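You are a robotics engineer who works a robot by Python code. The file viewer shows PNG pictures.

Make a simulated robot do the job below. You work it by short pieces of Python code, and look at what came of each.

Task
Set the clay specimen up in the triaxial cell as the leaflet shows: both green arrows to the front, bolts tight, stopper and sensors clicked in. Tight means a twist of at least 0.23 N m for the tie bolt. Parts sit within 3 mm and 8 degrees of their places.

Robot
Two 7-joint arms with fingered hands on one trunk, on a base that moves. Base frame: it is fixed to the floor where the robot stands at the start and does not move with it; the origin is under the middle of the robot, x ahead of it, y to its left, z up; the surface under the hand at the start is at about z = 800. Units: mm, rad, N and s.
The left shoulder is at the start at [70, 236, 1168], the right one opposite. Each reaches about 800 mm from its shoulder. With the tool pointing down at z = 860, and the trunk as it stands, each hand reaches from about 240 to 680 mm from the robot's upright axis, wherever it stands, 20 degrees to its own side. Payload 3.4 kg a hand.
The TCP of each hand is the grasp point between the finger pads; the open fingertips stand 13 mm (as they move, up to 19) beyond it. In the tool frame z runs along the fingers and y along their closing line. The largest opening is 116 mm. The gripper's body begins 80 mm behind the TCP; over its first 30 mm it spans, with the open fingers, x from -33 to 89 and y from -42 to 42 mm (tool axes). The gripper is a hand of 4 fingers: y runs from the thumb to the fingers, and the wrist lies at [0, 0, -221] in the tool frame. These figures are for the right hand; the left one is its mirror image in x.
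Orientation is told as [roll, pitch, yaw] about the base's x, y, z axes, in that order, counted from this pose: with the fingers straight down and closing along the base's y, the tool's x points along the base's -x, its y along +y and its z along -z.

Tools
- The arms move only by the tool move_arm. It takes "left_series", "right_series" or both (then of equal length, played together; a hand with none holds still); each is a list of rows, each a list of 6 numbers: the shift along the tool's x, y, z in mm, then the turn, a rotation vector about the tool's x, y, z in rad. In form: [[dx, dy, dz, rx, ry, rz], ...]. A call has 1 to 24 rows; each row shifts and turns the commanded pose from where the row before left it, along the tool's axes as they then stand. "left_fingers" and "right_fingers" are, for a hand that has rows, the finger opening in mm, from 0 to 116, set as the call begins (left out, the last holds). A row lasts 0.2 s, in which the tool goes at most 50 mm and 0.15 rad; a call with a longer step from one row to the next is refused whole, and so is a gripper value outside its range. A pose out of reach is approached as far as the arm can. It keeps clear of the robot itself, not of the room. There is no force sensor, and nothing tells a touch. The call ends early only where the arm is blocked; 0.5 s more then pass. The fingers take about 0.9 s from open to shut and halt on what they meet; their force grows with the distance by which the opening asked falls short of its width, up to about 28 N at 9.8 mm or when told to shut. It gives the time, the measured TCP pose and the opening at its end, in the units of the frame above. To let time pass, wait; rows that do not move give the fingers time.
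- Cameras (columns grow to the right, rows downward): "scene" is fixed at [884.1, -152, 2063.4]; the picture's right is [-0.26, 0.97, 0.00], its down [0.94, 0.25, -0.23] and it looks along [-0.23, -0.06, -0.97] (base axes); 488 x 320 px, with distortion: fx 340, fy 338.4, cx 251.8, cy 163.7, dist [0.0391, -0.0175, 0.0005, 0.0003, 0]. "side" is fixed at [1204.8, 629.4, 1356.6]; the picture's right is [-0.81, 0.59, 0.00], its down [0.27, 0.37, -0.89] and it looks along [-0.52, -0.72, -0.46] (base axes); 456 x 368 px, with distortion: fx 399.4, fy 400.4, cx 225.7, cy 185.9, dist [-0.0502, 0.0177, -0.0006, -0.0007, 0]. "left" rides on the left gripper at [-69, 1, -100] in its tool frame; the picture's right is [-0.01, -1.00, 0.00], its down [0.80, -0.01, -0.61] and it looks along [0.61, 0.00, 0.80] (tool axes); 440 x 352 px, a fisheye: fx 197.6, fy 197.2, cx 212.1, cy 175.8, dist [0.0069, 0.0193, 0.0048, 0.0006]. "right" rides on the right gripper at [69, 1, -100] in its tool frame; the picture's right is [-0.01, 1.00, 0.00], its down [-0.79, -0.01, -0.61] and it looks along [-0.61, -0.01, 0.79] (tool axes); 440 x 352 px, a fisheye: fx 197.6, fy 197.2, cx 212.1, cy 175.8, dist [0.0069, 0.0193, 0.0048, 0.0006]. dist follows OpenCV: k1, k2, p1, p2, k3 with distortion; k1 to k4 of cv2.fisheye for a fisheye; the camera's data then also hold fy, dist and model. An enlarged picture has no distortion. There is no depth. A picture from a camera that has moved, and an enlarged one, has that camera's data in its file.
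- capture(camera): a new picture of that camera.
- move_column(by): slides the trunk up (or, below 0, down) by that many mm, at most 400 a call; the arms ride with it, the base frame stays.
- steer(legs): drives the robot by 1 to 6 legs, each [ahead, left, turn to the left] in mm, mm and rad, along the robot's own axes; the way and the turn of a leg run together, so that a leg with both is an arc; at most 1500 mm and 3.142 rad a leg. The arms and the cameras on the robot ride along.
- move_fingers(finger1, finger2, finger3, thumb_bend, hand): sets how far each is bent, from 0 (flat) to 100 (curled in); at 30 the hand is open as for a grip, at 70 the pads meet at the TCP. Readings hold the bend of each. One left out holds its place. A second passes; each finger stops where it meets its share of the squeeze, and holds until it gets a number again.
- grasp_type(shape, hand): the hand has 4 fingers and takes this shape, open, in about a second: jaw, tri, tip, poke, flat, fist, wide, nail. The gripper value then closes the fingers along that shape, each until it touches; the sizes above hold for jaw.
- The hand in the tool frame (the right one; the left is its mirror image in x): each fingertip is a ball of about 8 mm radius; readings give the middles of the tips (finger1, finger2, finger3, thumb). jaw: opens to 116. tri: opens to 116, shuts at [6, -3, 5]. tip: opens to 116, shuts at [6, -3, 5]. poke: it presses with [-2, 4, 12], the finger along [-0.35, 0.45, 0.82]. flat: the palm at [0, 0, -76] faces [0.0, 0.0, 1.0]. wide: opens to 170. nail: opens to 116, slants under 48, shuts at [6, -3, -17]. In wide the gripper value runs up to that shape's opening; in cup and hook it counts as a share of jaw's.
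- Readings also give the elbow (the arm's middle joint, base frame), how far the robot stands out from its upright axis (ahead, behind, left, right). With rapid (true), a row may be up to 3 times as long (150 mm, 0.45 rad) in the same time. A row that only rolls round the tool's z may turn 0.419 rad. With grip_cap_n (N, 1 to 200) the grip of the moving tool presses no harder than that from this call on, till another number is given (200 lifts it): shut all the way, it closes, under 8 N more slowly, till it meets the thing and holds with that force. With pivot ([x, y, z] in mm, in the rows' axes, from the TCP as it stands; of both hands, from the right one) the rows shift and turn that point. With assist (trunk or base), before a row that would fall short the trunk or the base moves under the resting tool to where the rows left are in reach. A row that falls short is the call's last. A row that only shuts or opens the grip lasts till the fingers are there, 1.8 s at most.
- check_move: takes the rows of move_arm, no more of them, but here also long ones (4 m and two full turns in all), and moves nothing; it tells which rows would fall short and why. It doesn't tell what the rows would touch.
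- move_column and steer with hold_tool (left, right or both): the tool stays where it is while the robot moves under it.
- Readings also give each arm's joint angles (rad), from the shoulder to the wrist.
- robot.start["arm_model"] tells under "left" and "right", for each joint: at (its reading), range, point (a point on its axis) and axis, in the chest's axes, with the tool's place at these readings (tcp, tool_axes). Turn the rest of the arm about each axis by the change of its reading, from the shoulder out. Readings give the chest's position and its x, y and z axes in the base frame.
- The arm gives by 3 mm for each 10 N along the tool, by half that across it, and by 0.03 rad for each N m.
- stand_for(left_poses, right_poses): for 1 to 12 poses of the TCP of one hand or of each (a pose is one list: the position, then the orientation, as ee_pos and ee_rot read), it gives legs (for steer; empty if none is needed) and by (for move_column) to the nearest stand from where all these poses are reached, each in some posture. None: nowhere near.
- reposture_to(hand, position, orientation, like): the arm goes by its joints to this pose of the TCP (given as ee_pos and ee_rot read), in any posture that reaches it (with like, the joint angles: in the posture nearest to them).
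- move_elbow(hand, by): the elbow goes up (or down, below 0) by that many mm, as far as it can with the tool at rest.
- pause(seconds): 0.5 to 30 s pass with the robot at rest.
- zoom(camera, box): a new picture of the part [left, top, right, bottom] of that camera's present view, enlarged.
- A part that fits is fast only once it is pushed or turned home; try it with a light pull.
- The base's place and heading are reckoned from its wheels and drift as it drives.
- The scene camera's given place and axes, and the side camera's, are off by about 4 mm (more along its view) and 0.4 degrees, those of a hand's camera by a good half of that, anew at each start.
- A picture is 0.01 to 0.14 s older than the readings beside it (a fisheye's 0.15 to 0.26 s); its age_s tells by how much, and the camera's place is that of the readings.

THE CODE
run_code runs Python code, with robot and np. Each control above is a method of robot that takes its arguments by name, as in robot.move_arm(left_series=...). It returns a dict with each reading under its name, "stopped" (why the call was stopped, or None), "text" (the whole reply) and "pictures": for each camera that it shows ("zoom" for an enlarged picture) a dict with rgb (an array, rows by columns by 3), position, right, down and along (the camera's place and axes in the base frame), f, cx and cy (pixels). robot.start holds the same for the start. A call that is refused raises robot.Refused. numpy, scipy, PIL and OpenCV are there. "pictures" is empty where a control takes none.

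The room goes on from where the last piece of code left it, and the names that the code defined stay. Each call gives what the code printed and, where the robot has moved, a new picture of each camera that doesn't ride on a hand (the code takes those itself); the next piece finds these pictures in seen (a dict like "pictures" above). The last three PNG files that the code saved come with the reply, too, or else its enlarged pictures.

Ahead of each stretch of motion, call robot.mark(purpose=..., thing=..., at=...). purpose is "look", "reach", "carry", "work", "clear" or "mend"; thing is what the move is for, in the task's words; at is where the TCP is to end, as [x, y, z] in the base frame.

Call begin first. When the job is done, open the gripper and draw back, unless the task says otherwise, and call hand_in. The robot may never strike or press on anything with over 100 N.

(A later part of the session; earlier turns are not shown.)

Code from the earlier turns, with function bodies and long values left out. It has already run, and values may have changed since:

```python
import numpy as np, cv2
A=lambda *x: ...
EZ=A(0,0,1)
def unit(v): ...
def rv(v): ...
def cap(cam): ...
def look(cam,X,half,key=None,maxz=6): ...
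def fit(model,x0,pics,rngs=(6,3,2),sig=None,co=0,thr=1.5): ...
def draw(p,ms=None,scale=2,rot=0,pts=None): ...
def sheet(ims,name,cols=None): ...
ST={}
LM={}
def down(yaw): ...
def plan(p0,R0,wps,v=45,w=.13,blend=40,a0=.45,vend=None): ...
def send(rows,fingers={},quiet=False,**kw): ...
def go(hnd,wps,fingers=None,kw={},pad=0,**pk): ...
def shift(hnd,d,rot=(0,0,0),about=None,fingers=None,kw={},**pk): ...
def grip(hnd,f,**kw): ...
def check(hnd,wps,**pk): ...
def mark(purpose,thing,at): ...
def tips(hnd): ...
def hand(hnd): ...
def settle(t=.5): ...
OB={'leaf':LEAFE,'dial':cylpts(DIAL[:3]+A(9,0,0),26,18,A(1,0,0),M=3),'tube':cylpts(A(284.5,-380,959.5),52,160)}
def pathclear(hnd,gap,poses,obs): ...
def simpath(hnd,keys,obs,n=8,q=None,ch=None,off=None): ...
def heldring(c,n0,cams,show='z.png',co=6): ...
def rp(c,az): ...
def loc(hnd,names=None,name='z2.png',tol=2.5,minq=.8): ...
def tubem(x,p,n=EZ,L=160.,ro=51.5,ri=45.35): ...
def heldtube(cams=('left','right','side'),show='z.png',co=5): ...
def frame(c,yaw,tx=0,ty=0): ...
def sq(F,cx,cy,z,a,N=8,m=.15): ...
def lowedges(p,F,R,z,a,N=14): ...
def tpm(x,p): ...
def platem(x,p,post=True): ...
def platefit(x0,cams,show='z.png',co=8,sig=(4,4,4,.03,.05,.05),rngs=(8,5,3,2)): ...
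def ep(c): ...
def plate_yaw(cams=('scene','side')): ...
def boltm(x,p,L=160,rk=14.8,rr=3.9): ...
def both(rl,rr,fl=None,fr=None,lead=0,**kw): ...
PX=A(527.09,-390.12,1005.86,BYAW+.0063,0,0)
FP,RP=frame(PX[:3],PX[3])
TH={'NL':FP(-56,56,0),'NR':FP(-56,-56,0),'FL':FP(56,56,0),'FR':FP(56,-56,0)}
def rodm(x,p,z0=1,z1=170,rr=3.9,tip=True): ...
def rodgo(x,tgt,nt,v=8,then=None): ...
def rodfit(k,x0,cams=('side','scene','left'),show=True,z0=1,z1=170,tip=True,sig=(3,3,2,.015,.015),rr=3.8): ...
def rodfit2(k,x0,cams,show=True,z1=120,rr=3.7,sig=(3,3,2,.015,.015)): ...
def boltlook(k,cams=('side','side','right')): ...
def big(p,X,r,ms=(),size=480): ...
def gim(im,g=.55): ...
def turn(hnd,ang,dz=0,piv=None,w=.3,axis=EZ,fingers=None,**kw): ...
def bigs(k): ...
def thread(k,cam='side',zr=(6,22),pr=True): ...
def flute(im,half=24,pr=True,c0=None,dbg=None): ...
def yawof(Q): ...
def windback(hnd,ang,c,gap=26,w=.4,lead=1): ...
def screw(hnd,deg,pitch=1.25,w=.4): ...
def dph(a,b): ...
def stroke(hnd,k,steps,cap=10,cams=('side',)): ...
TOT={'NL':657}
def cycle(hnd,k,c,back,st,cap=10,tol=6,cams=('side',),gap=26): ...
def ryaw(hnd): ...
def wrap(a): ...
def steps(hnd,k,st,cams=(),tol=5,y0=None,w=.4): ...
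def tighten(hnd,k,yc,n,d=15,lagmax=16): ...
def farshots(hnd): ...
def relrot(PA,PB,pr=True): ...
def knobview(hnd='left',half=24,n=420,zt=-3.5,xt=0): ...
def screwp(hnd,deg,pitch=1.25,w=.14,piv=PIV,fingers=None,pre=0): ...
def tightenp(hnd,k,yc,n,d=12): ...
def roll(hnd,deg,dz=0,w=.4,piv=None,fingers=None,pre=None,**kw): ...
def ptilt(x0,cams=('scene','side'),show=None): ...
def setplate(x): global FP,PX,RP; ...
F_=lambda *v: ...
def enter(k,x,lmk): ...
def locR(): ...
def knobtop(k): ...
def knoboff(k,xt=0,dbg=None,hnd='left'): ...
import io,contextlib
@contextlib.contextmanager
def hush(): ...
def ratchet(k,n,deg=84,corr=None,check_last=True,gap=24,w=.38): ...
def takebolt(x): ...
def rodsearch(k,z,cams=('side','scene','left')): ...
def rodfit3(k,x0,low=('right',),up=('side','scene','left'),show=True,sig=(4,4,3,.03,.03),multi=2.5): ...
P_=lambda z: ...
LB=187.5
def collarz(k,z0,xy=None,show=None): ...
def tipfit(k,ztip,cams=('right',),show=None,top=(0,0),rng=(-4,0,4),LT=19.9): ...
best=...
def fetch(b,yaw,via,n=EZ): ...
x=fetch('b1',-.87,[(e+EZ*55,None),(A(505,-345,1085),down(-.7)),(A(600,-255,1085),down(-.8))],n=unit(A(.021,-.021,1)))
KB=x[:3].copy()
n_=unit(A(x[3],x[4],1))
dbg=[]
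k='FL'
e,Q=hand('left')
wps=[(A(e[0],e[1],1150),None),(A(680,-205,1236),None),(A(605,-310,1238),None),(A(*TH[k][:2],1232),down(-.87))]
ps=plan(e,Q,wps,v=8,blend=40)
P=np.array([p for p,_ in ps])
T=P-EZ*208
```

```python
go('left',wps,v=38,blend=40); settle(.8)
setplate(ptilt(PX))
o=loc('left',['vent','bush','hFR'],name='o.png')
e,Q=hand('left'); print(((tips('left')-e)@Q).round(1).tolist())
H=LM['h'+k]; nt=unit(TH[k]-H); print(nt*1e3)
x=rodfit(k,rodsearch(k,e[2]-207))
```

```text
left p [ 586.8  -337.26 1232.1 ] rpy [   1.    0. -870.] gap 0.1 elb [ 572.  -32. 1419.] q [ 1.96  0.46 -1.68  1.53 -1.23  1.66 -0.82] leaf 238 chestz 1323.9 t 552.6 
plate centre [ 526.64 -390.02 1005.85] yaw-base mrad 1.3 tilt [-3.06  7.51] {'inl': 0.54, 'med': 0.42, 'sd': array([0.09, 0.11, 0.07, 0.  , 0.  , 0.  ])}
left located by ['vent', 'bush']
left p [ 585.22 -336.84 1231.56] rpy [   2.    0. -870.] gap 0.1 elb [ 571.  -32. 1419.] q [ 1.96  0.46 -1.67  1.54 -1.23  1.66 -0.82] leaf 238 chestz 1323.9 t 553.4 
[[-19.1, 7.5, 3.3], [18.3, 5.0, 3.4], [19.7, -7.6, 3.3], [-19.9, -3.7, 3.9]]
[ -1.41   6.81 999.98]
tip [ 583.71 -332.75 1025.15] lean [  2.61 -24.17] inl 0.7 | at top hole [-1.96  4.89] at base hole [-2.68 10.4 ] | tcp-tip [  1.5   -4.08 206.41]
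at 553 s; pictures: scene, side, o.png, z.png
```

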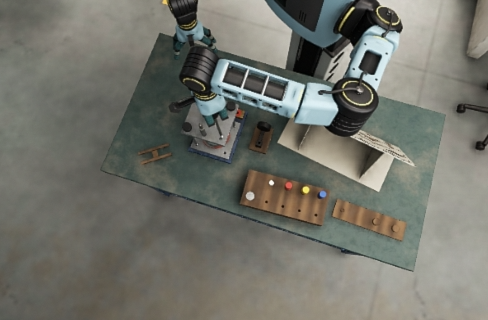

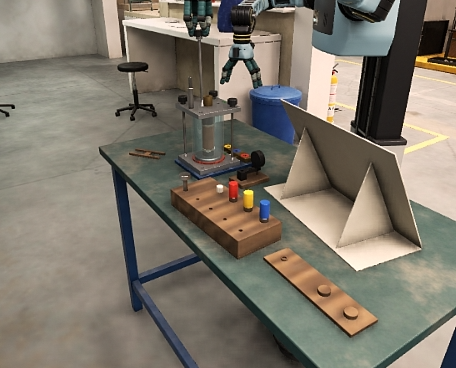

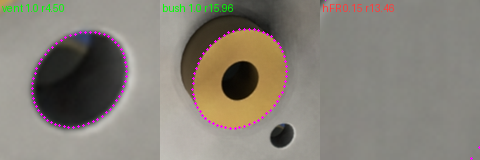

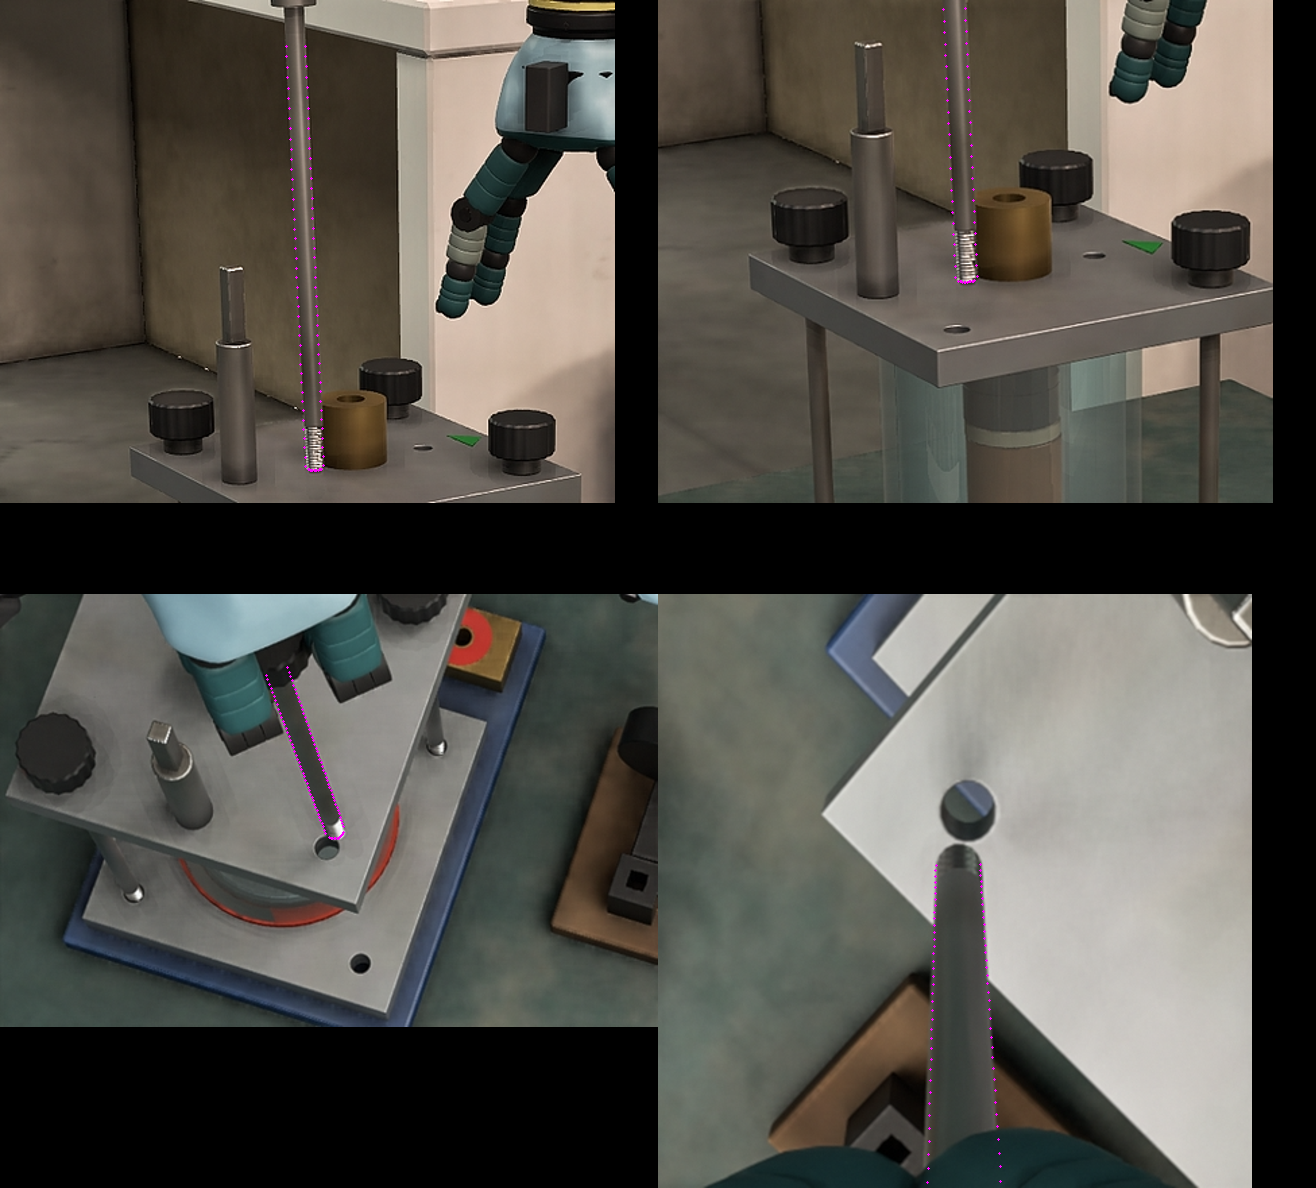

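```python
def enter(k,x,lmk):
    nt=unit(TH[k]-LM['h'+k])
    rodgo(x,TH[k]+EZ*3.5,nt); settle()
    loc('left',lmk,name='o.png')
    x=rodfit(k,A(*(TH[k]+EZ*4),nt[0],nt[1]),show=False)
    off=np.linalg.norm(x[:2]-TH[k][:2])
    if off>1.5 or x[2]<TH[k][2]+1.5: print('NOT entered'); return x,False
    xx=x.copy(); xx[:2]=TH[k][:2]+(x[:2]-TH[k][:2])*.7; xx[3:]=nt[:2]+(x[3:]-nt[:2])*.5
    rodgo(xx,TH[k]+EZ*2,nt,v=4,then=-nt*11); settle()
    return x,True
def inhole(k):
    ps=[look('side',TH[k]+EZ*10,30),look('scene',TH[k]+EZ*10,30),look('left',TH[k]+EZ*10,30)]
    ims=[big(p,TH[k]+EZ*5,16,size=440) for p in ps]; flute(knobview(),dbg=ims); sheet(ims,'z2.png',4)
x,ok=enter(k,x,['vent','bush']); loc('left',['vent','bush'],name='o.png')
x=rodfit(k,A(*(TH[k]-nt*9),nt[0],nt[1]),z0=12,tip=False,sig=(2,2,.01,.015,.015)); inhole(k)
```

```text
left p [ 586.59 -336.36 1216.7 ] rpy [ -17.  -20. -870.] gap 0.1 elb [ 575.  -23. 1412.] q [ 1.94  0.5  -1.68  1.58 -1.25  1.61 -0.81] leaf 236 chestz 1323.9 t 554.5 
left located by ['vent', 'bush']
left p [ 587.21 -335.37 1216.75] rpy [ -16.  -21. -870.] gap 0.1 elb [ 575.  -23. 1412.] q [ 1.94  0.5  -1.68  1.58 -1.25  1.61 -0.81] leaf 236 chestz 1323.9 t 555.0 
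tip [ 585.89 -336.6  1010.25] lean [2.46 1.42] inl 0.63 | at top hole [0.25 0.57] at base hole [-0.44  1.53] | tcp-tip [  1.32   1.23 206.5 ]
left p [ 585.69 -335.36 1202.7 ] rpy [ -21.  -28. -871.] gap 0.1 elb [ 578.  -21. 1406.] q [ 1.92  0.52 -1.69  1.61 -1.28  1.58 -0.8 ] leaf 235 chestz 1323.9 t 556.5 
left located by ['vent', 'bush']
left p [ 585.88 -334.65 1202.11] rpy [ -20.  -28. -869.] gap 0.1 elb [ 578.  -21. 1406.] q [ 1.92  0.52 -1.69  1.61 -1.28  1.58 -0.8 ] leaf 235 chestz 1323.9 t 557.0 
tip [ 585.25 -337.71  996.85] lean [0.77 8.64] inl 0.65 | at top hole [-0.37 -0.46] at base hole [-0.76 -0.79] | tcp-tip [  0.63   3.06 205.26]
knob centre 0.7 -1.5 r 14.4 phase 17.9 contrast 0.20
at 557 s; pictures: scene, side, o.png, z.png, z2.png
```

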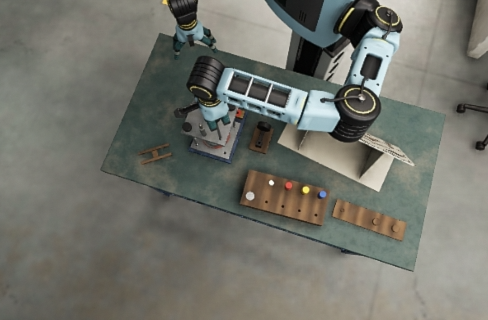

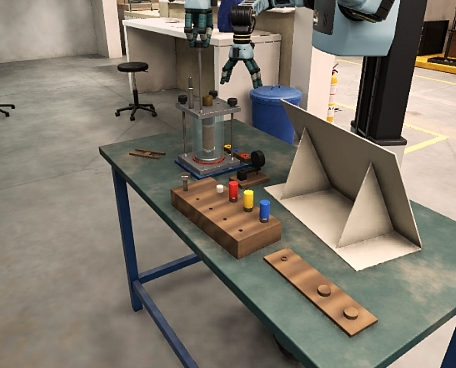

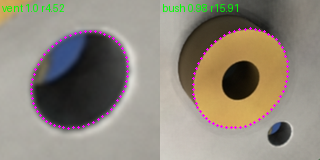

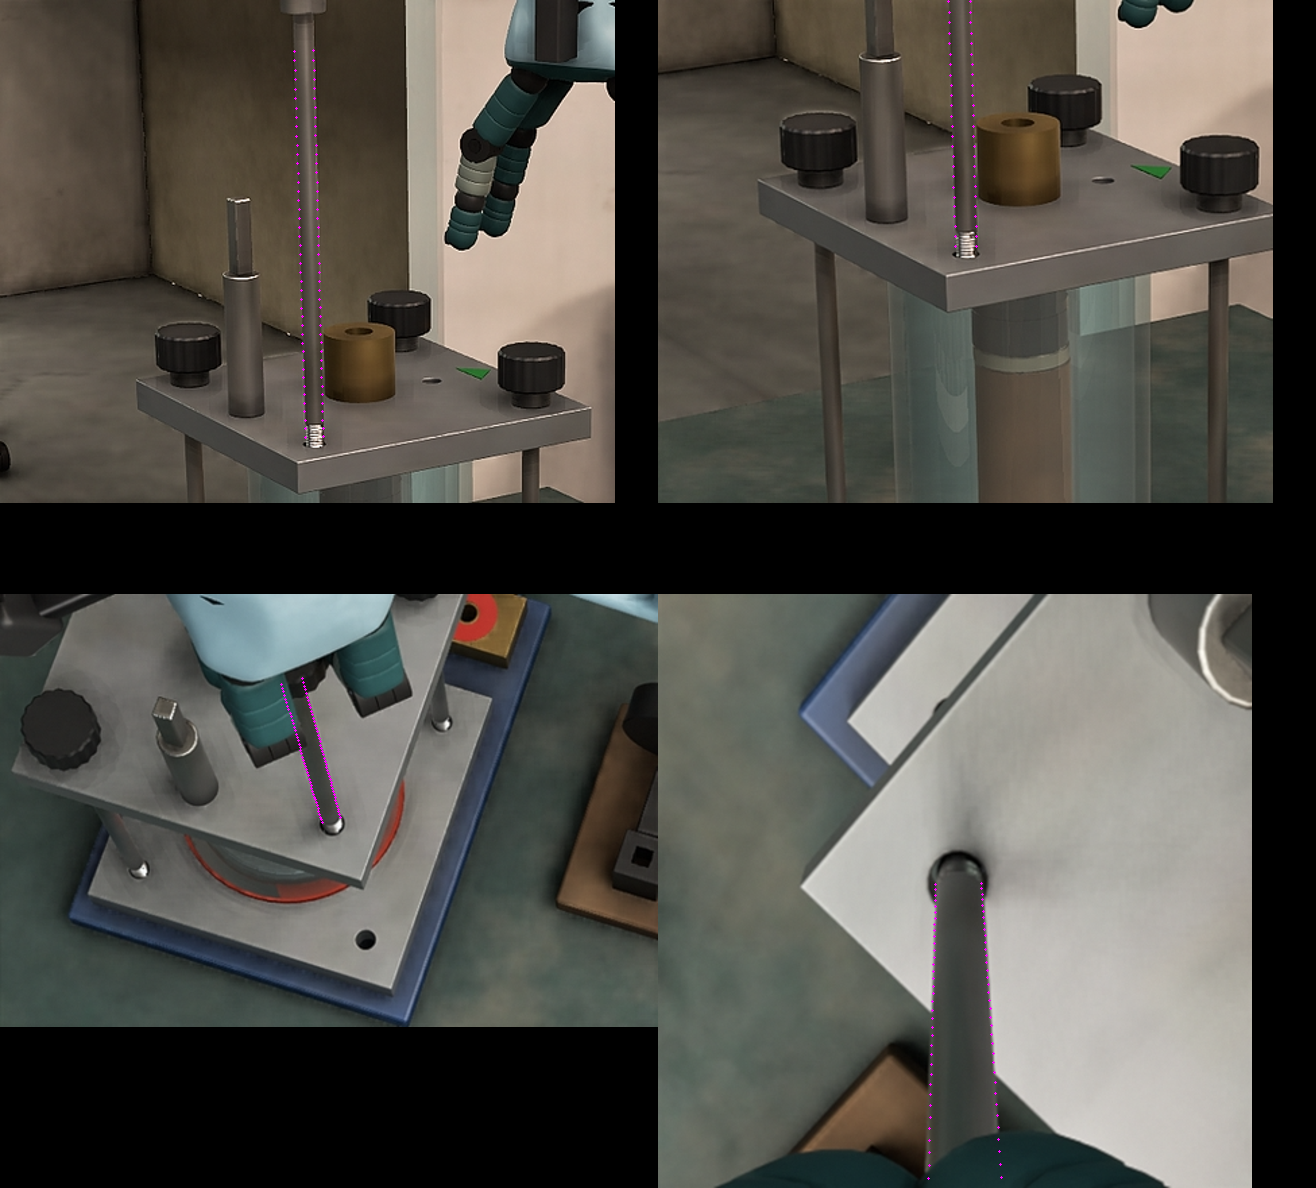

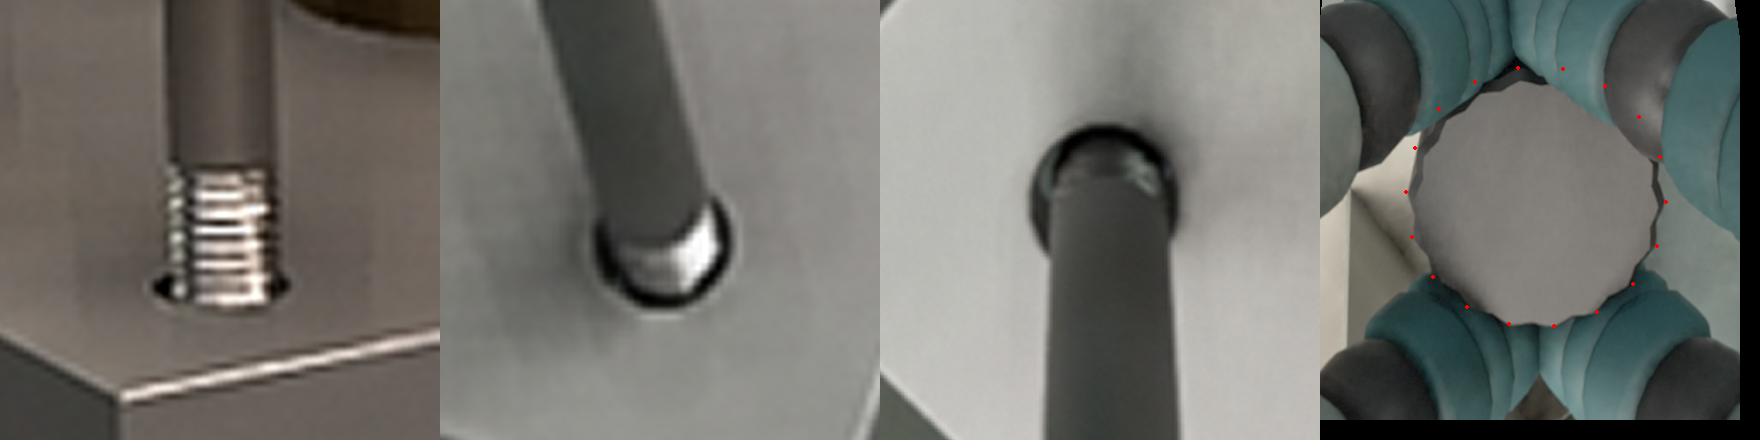

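```python
def slid(ref):
    e,Q=hand('left'); ims=[]
    with hush(): c=collarz(k,e[2]-19,xy=e[:2]+A(-.5,-1),show=ims)
    s=io.StringIO()
    with contextlib.redirect_stdout(s): flute(knobview(),dbg=ims)
    cy=float(s.getvalue().split()[3]); print('tcp - collar %.1f'%(e[2]-c[2]),'knob image y %.1f (was %.1f)'%(cy,ref)); return cy-ref,ims
shift('left',-nt*14.5+A(.2,.2,0),v=3); settle(); d1,ims=slid(-1.2)
loc('left',['vent','bush'],name='o.png')
x=rodfit(k,A(*(TH[k]-nt*24),nt[0],nt[1]),z0=27,tip=False,sig=(2,2,.01,.015,.015),show=False)
ims+=[big(look(c,TH[k]+EZ*10,30),TH[k]-EZ*(8 if c=='side' else 0),22,size=440) for c in('side','left')]
sheet(ims,'z2.png',4)
```

```text
left p [ 586.39 -335.26 1187.6 ] rpy [ -20.  -27. -870.] gap 0.1 elb [ 580.  -20. 1400.] q [ 1.89  0.52 -1.71  1.63 -1.3   1.55 -0.8 ] leaf 233 chestz 1323.9 t 558.8 
tcp - collar 20.4 knob image y -1.0 (was -1.2)
left located by ['vent', 'bush']
left p [ 586.94 -334.69 1188.01] rpy [ -19.  -27. -870.] gap 0.1 elb [ 580.  -20. 1400.] q [ 1.89  0.52 -1.71  1.63 -1.3   1.55 -0.8 ] leaf 233 chestz 1323.9 t 559.3 
tip [ 586.05 -337.31  981.85] lean [1.62 7.22] inl 0.65 | at top hole [0.47 0.04] at base hole [-0.07 -0.03] | tcp-tip [  0.89   2.61 206.16]
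at 559 s; pictures: scene, side, o.png, z2.png
```

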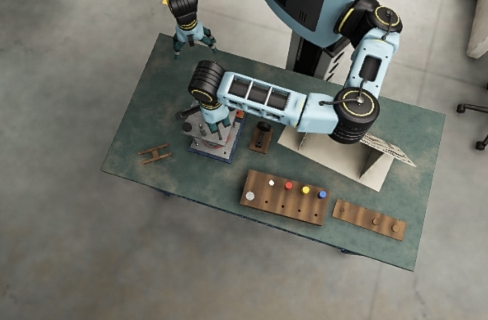

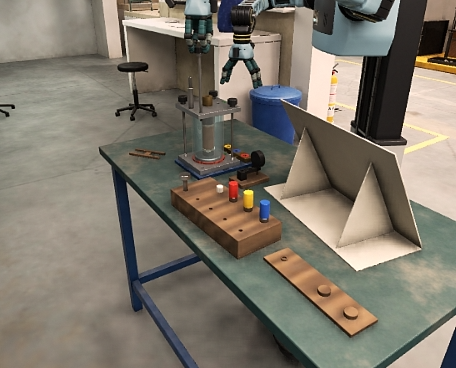

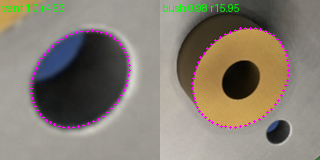

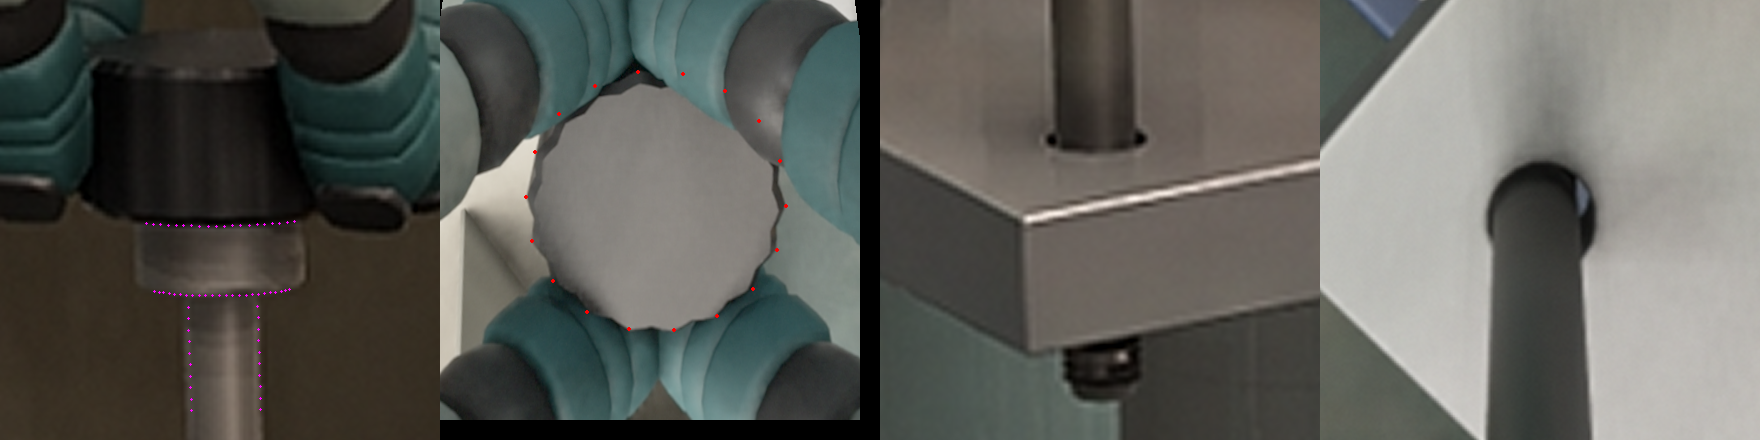

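```python
P_=lambda z:H+nt*(z-H[2])
def centre_step(x,dz,v=12,g=.6):
    n=unit(A(x[3],x[4],1)); offT=(x[:3]+n*(1000-x[2])-P_(1000))*A(1,1,0)
    rot=np.cross(n,nt); rot=rot*g if np.linalg.norm(rot)>.004 else rot*0
    shift('left',-nt*dz-offT*g,rot=rot,about=P_(1000),v=v); settle()
zt=980.
for dz in(40,45,35):
    centre_step(x,dz); zt-=dz; d1,ims=slid(-1.2)
    if d1>2.5: print('knob slid'); break
    with hush(): loc('left',['vent','bush'],name='o.png')
    x=rodfit3(k,A(*P_(zt),nt[0],nt[1]),low=('side','scene') if zt<900 else ('side',),sig=(3,3,2,.02,.02),multi=1.5)
sheet(ims,'z2.png',4)
```

```text
left p [ 586.5  -336.66 1147.5 ] rpy [ -20.  -27. -868.] gap 0.1 elb [ 584.  -21. 1383.] q [ 1.83  0.52 -1.74  1.66 -1.36  1.48 -0.78] leaf 227 chestz 1323.9 t 560.9 
tcp - collar 20.2 knob image y -0.8 (was -1.2)
tip [ 585.8  -339.13  942.14] lean [ 0.02 11.5 ] inl 0.78 | at top hole [ 0.17 -1.22] at base hole [-0.08 -2.06] | tcp-tip [  0.18   3.22 205.41]
left p [ 586.99 -336.05 1103.1 ] rpy [ -20.  -27. -868.] gap 0.1 elb [ 587.  -24. 1366.] q [ 1.77  0.52 -1.8   1.67 -1.42  1.39 -0.77] leaf 220 chestz 1323.6 t 562.9 
tcp - collar 20.5 knob image y -0.3 (was -1.2)
tip [ 586.85 -337.72  897.23] lean [-2.41  3.37] inl 0.57 | at top hole [ 0.96 -0.18] at base hole [1.14 0.43] | tcp-tip [ -0.21   2.05 205.71]
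left p [ 585.39 -336.36 1068.5 ] rpy [ -20.  -27. -868.] gap 0.1 elb [ 588.  -27. 1351.] q [ 1.71  0.51 -1.84  1.67 -1.48  1.33 -0.76] leaf 212 chestz 1323.6 t 564.9 
tcp - collar 20.9 knob image y -1.4 (was -1.2)
tip [ 585.75 -337.93  862.22] lean [-2.43  7.11] inl 0.65 | at top hole [-0.22  0.26] at base hole [-0.04  0.21] | tcp-tip [ -0.12   2.21 205.89]
at 565 s; pictures: scene, side, o.png, z.png, z2.png
```

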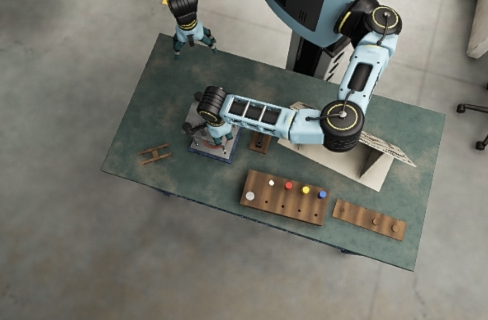

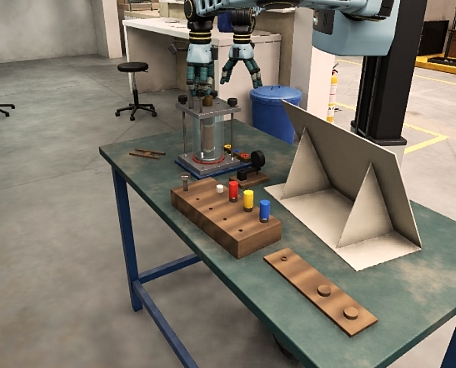

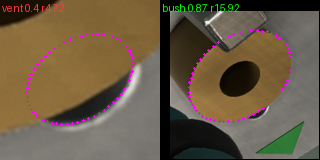

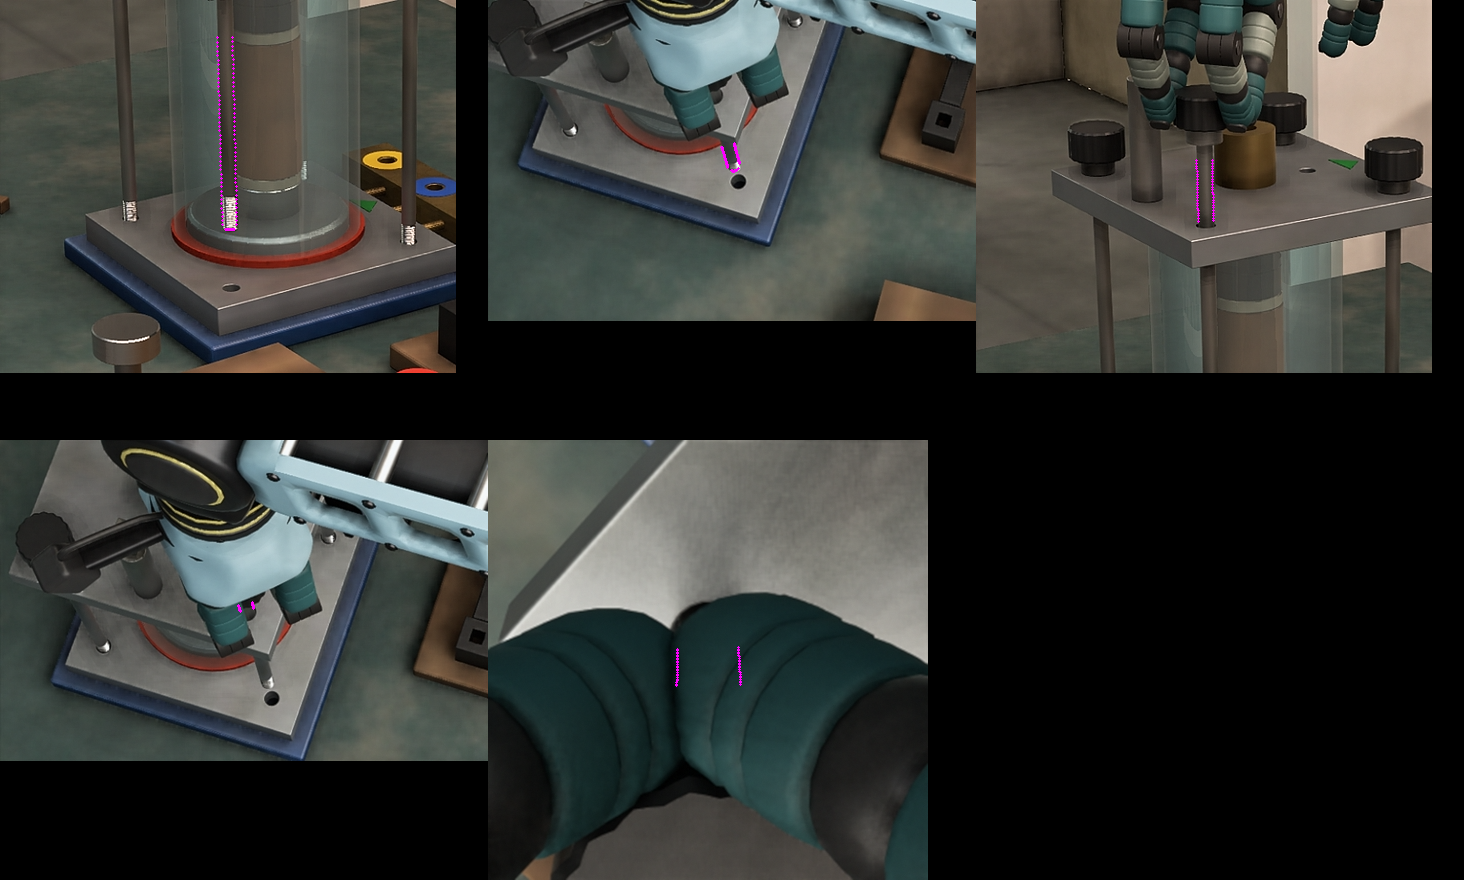

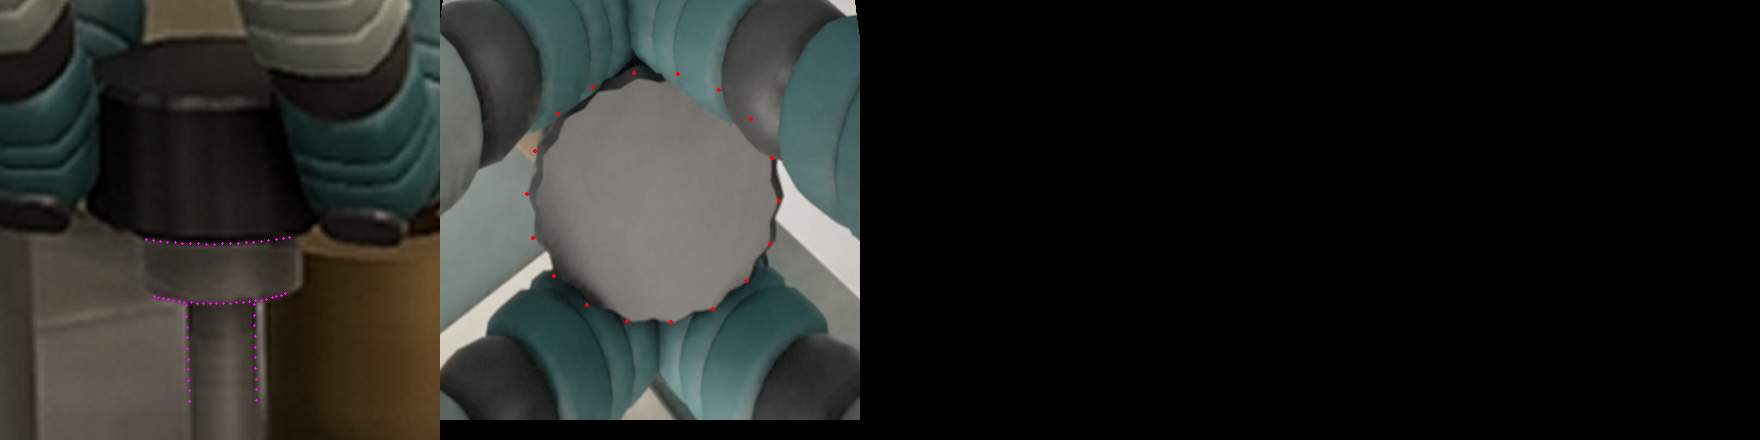

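```python
shift('left',-nt*29.5,v=8); settle()
ims=[]; cz=collarz(k,1018,show=ims)
x=rodfit2(k,A(*H[:2],cz[2]-186.5,nt[0],nt[1]),['side','scene'],show=False,sig=(3,3,1,.006,.006))
x2=tipfit(k,cz[2]-LB,('side','scene'),show=ims,rng=(-2,0,2))
ims.append(big(look('scene',FP(58.2,15,60),60),FP(58.2,15,60),60,size=440))
sheet(ims,'z.png',4)
```

```text
left p [ 586.49 -335.06 1039.6 ] rpy [ -20.  -27. -868.] gap 0.1 elb [ 589.  -30. 1337.] q [ 1.66  0.5  -1.87  1.65 -1.52  1.28 -0.76] leaf 205 chestz 1323.6 t 567.0 
collar bottom [ 585.64 -337.2  1018.5 ] 0.81
tip [ 586.2  -338.12  833.13] lean [-3.18  5.85] inl 0.8 | at top hole [0.03 0.07] at base hole [0.34 0.24] | tcp-tip [  0.28   2.86 206.57]
tip - hole [-0.19 -0.23] z 831.0 lean [-0.36  8.23] 0.82
at 568 s; pictures: scene, side, z.png
```

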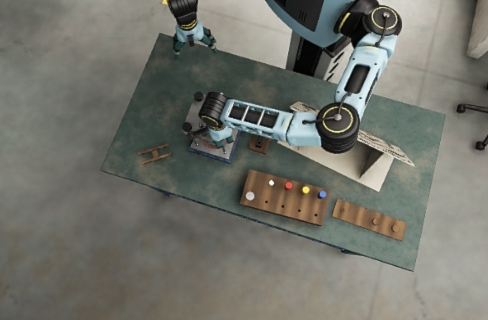

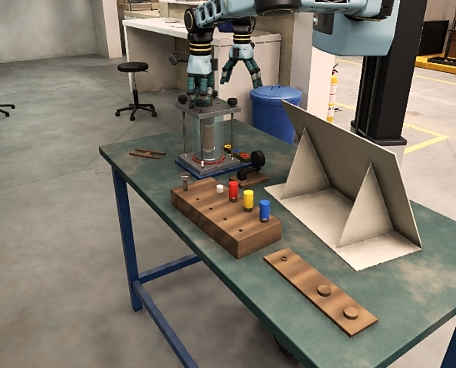

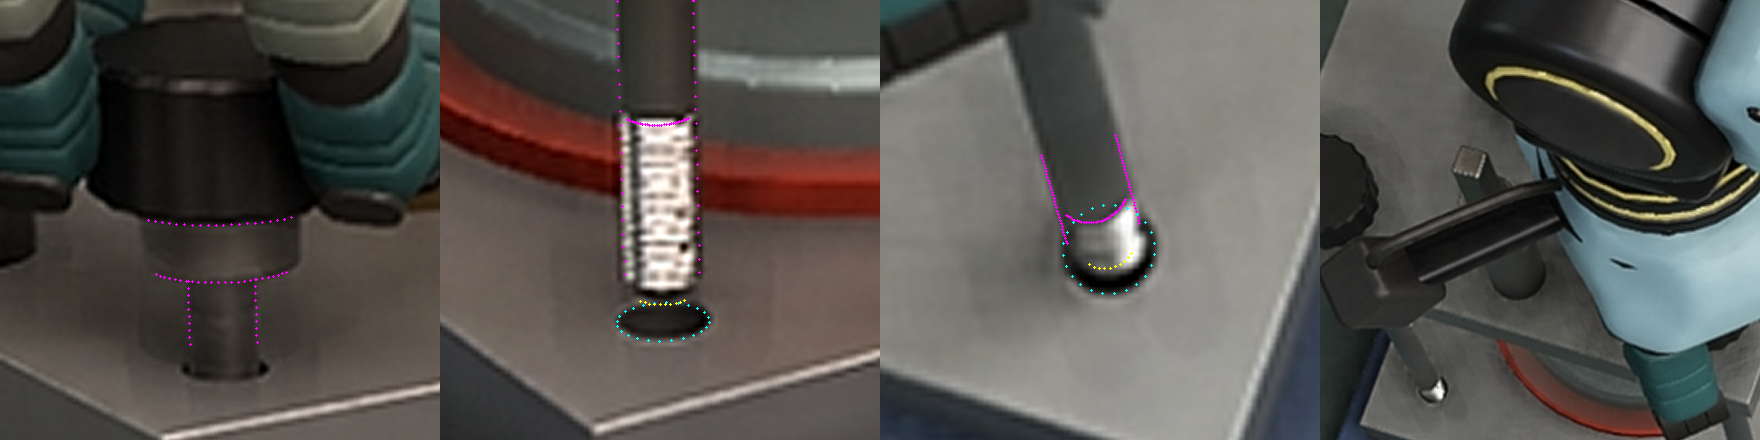

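```python
shift('left',-nt*7.6,v=2.5); settle()
ims=[]; cz=collarz(k,1011.2,show=ims); thread(k); ims+=bigs(k)[:1]
if cz[2]<1012.2:
    mark('work','tie bolt',A(*TH[k][:2],1026))
    turn('left',-np.radians(79),dz=-.3,w=.14); TOT[k]=79; settle(); thread(k)
    ims.append(draw(cap('left'),[],scale=1.1))
    e,Q=hand('left')
    windback('left',wrap(-.80-yawof(Q)),A(585.8,-337.9,knobtop(k)-3),gap=24,lead=2,w=.35); settle()
    off,ph=knoboff(k,dbg=ims); ims.append(draw(cap('left'),[],scale=1.1))
sheet(ims,'z.png',4)
```

```text
left p [ 585.89 -336.26 1031.7 ] rpy [ -20.  -27. -868.] gap 0.1 elb [ 588.  -34. 1334.] q [ 1.65  0.5  -1.87  1.64 -1.53  1.27 -0.76] leaf 204 chestz 1324.2 t 568.7 
collar bottom [ 585.69 -337.21 1011.25] 0.66
side thread top 15.90 step -157.6
left p [ 586.51 -338.96 1031.5 ] rpy [  -17.   -24. -2250.] gap 0.1 elb [ 589.  -38. 1327.] q [ 1.62  0.48 -1.84  1.6  -1.5   1.31 -2.17] leaf 198 chestz 1320.9 t 571.9 
side thread top 15.75 step -141.6
left p [ 585.69 -335.16 1030.6 ] rpy [   3.    4. -797.] gap 24.3 elb [ 588.  -40. 1333.] q [ 1.64  0.47 -1.87  1.61 -1.52  1.3  -0.69] leaf 203 chestz 1323.4 t 574.4 
   knob in tool x -2.6 y -2.6 top z -3.9 r 13.9 phase 18.6
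at 575 s; pictures: scene, side, z.png
```

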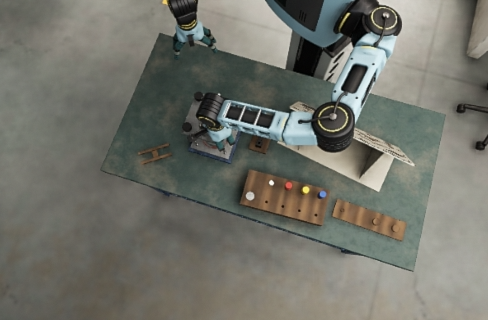

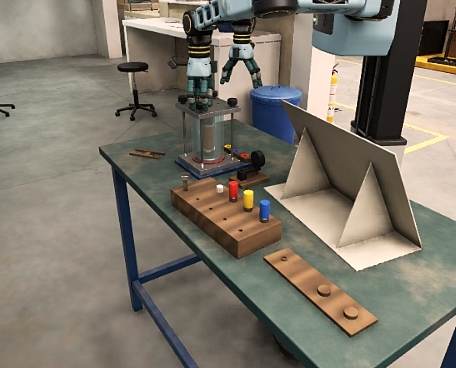

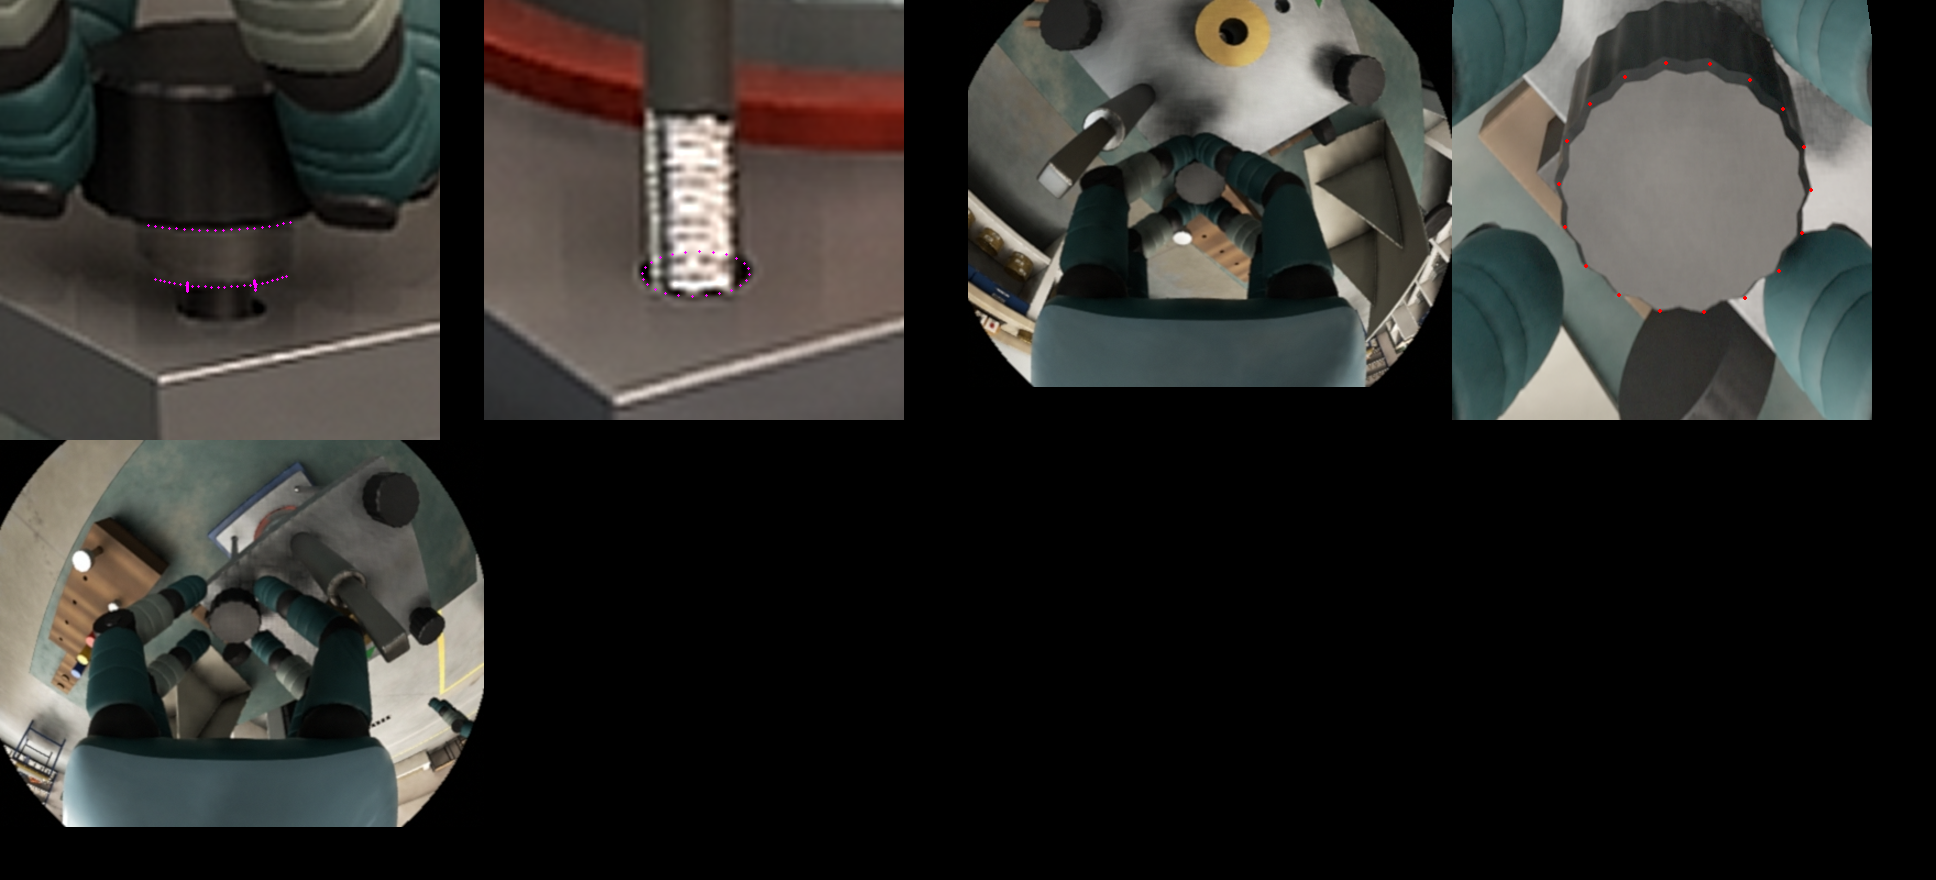

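```python
def ratchet(k,n,deg=84,corr=None,check_last=True,gap=24,w=.38):
    for j in range(n):
        pre=[[0]*6] if corr is None else [[*corr,0,0,0],[0]*6]; corr=None
        with hush():
            r=roll('left',deg,dz=1.25*deg/360,fingers=0,pre=pre,w=w); ya=ryaw('left'); ga=ST['left_finger_gap']; assert not r['stopped'],r['stopped']
            TOT[k]+=deg
            r=roll('left',-deg,fingers=gap,pre=[[0]*6],w=w); assert not r['stopped'],r['stopped']
        print('stroke',TOT[k],'yaw %.3f..%.3f'%(ya,ryaw('left')),'gap %.1f'%ga,'t',ST['time_s'])
    if check_last:
        settle(); dbg=[]; off,ph=knoboff(k,dbg=dbg); thread(k,'side'); collarz(k,knobtop(k)-23.6,show=dbg); print('   expected thread top %.2f'%(15.9-TOT[k]*1.25/360)); return off,dbg
send({'left':[[-1.8,-2.2,0,0,0,0]]})
off,dbg=ratchet(k,3)
sheet(dbg,'z.png',4)
```

```text
left p [ 585.1  -338.06 1030.7 ] rpy [   3.    4. -798.] gap 24.3 elb [ 587.  -43. 1332.] q [ 1.64  0.46 -1.87  1.6  -1.52  1.31 -0.69] leaf 203 chestz 1323.4 t 575.6 
stroke 163 yaw -2.271..-0.807 gap 2.0 t 580.3
stroke 247 yaw -2.275..-0.800 gap 7.1 t 585.3
stroke 331 yaw -2.272..-0.802 gap 0.0 t 590.2
   knob in tool x 0.4 y -0.2 top z -3.9 r 13.6 phase 8.2
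side thread top 14.60 step -99.3
collar bottom [ 584.34 -337.11 1007.2 ] 0.58
   expected thread top 14.75
at 591 s; pictures: scene, side, z.png
```

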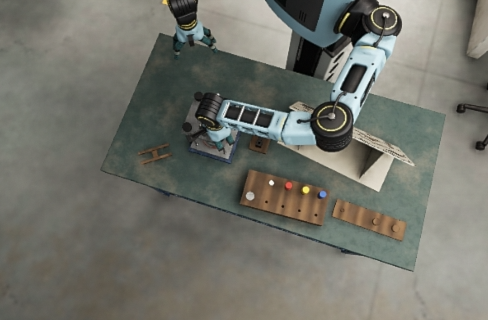

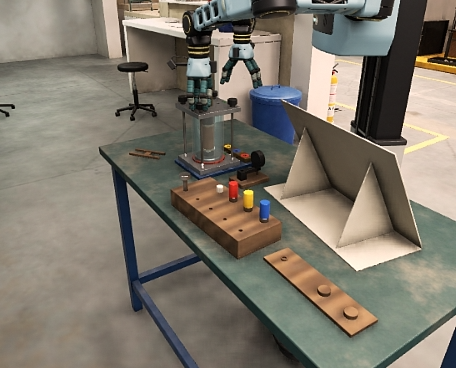

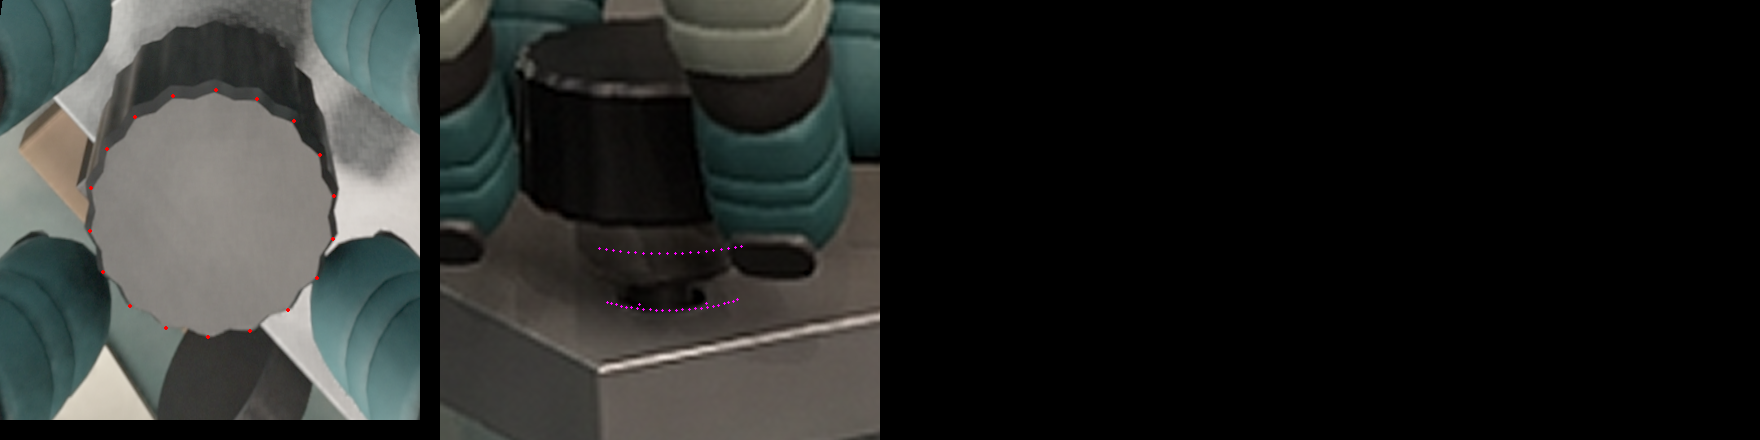

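```python
off,dbg=ratchet(k,7)
c_=off*A(1,1,0); c_=c_ if np.linalg.norm(c_)>1.4 else None
off,dbg2=ratchet(k,7,corr=c_)
PXT=ptilt(PX,show='z2.png')
sheet(dbg[:1]+dbg2+bigs(k)[:1],'z.png',4)
```

```text
stroke 415 yaw -2.271..-0.807 gap 2.4 t 595.4
stroke 499 yaw -2.269..-0.800 gap 5.1 t 600.2
stroke 583 yaw -2.270..-0.803 gap 0.0 t 604.9
stroke 667 yaw -2.273..-0.801 gap 3.0 t 610.1
stroke 751 yaw -2.272..-0.801 gap 0.0 t 614.8
stroke 835 yaw -2.272..-0.800 gap 2.0 t 619.8
stroke 919 yaw -2.270..-0.803 gap 0.0 t 624.5
   knob in tool x -0.5 y -0.5 top z -2.8 r 14.0 phase 0.6
side thread top 13.10 step -132.6
collar bottom [ 584.92 -337.08 1008.61] 0.59
   expected thread top 12.71
stroke 1003 yaw -2.269..-0.801 gap 1.0 t 629.7
stroke 1087 yaw -2.272..-0.805 gap 0.0 t 634.5
stroke 1171 yaw -2.272..-0.804 gap 1.2 t 639.3
stroke 1255 yaw -2.274..-0.803 gap 0.7 t 644.1
stroke 1339 yaw -2.271..-0.802 gap 3.9 t 649.2
stroke 1423 yaw -2.270..-0.807 gap 0.2 t 654.3
stroke 1507 yaw -2.272..-0.802 gap 2.1 t 659.2
   knob in tool x 0.0 y 0.1 top z -2.3 r 14.1 phase 10.6
side thread top 11.25 step -97.8
collar bottom [ 585.4  -337.06 1006.59] 0.75
   expected thread top 10.67
plate centre [ 526.61 -389.7  1005.55] yaw-base mrad 5.4 tilt [-0.9   5.67] {'inl': 0.36, 'med': 0.44, 'sd': array([0.1 , 0.14, 0.08, 0.  , 0.  , 0.  ])}
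at 660 s; pictures: scene, side, z2.png, z.png
```

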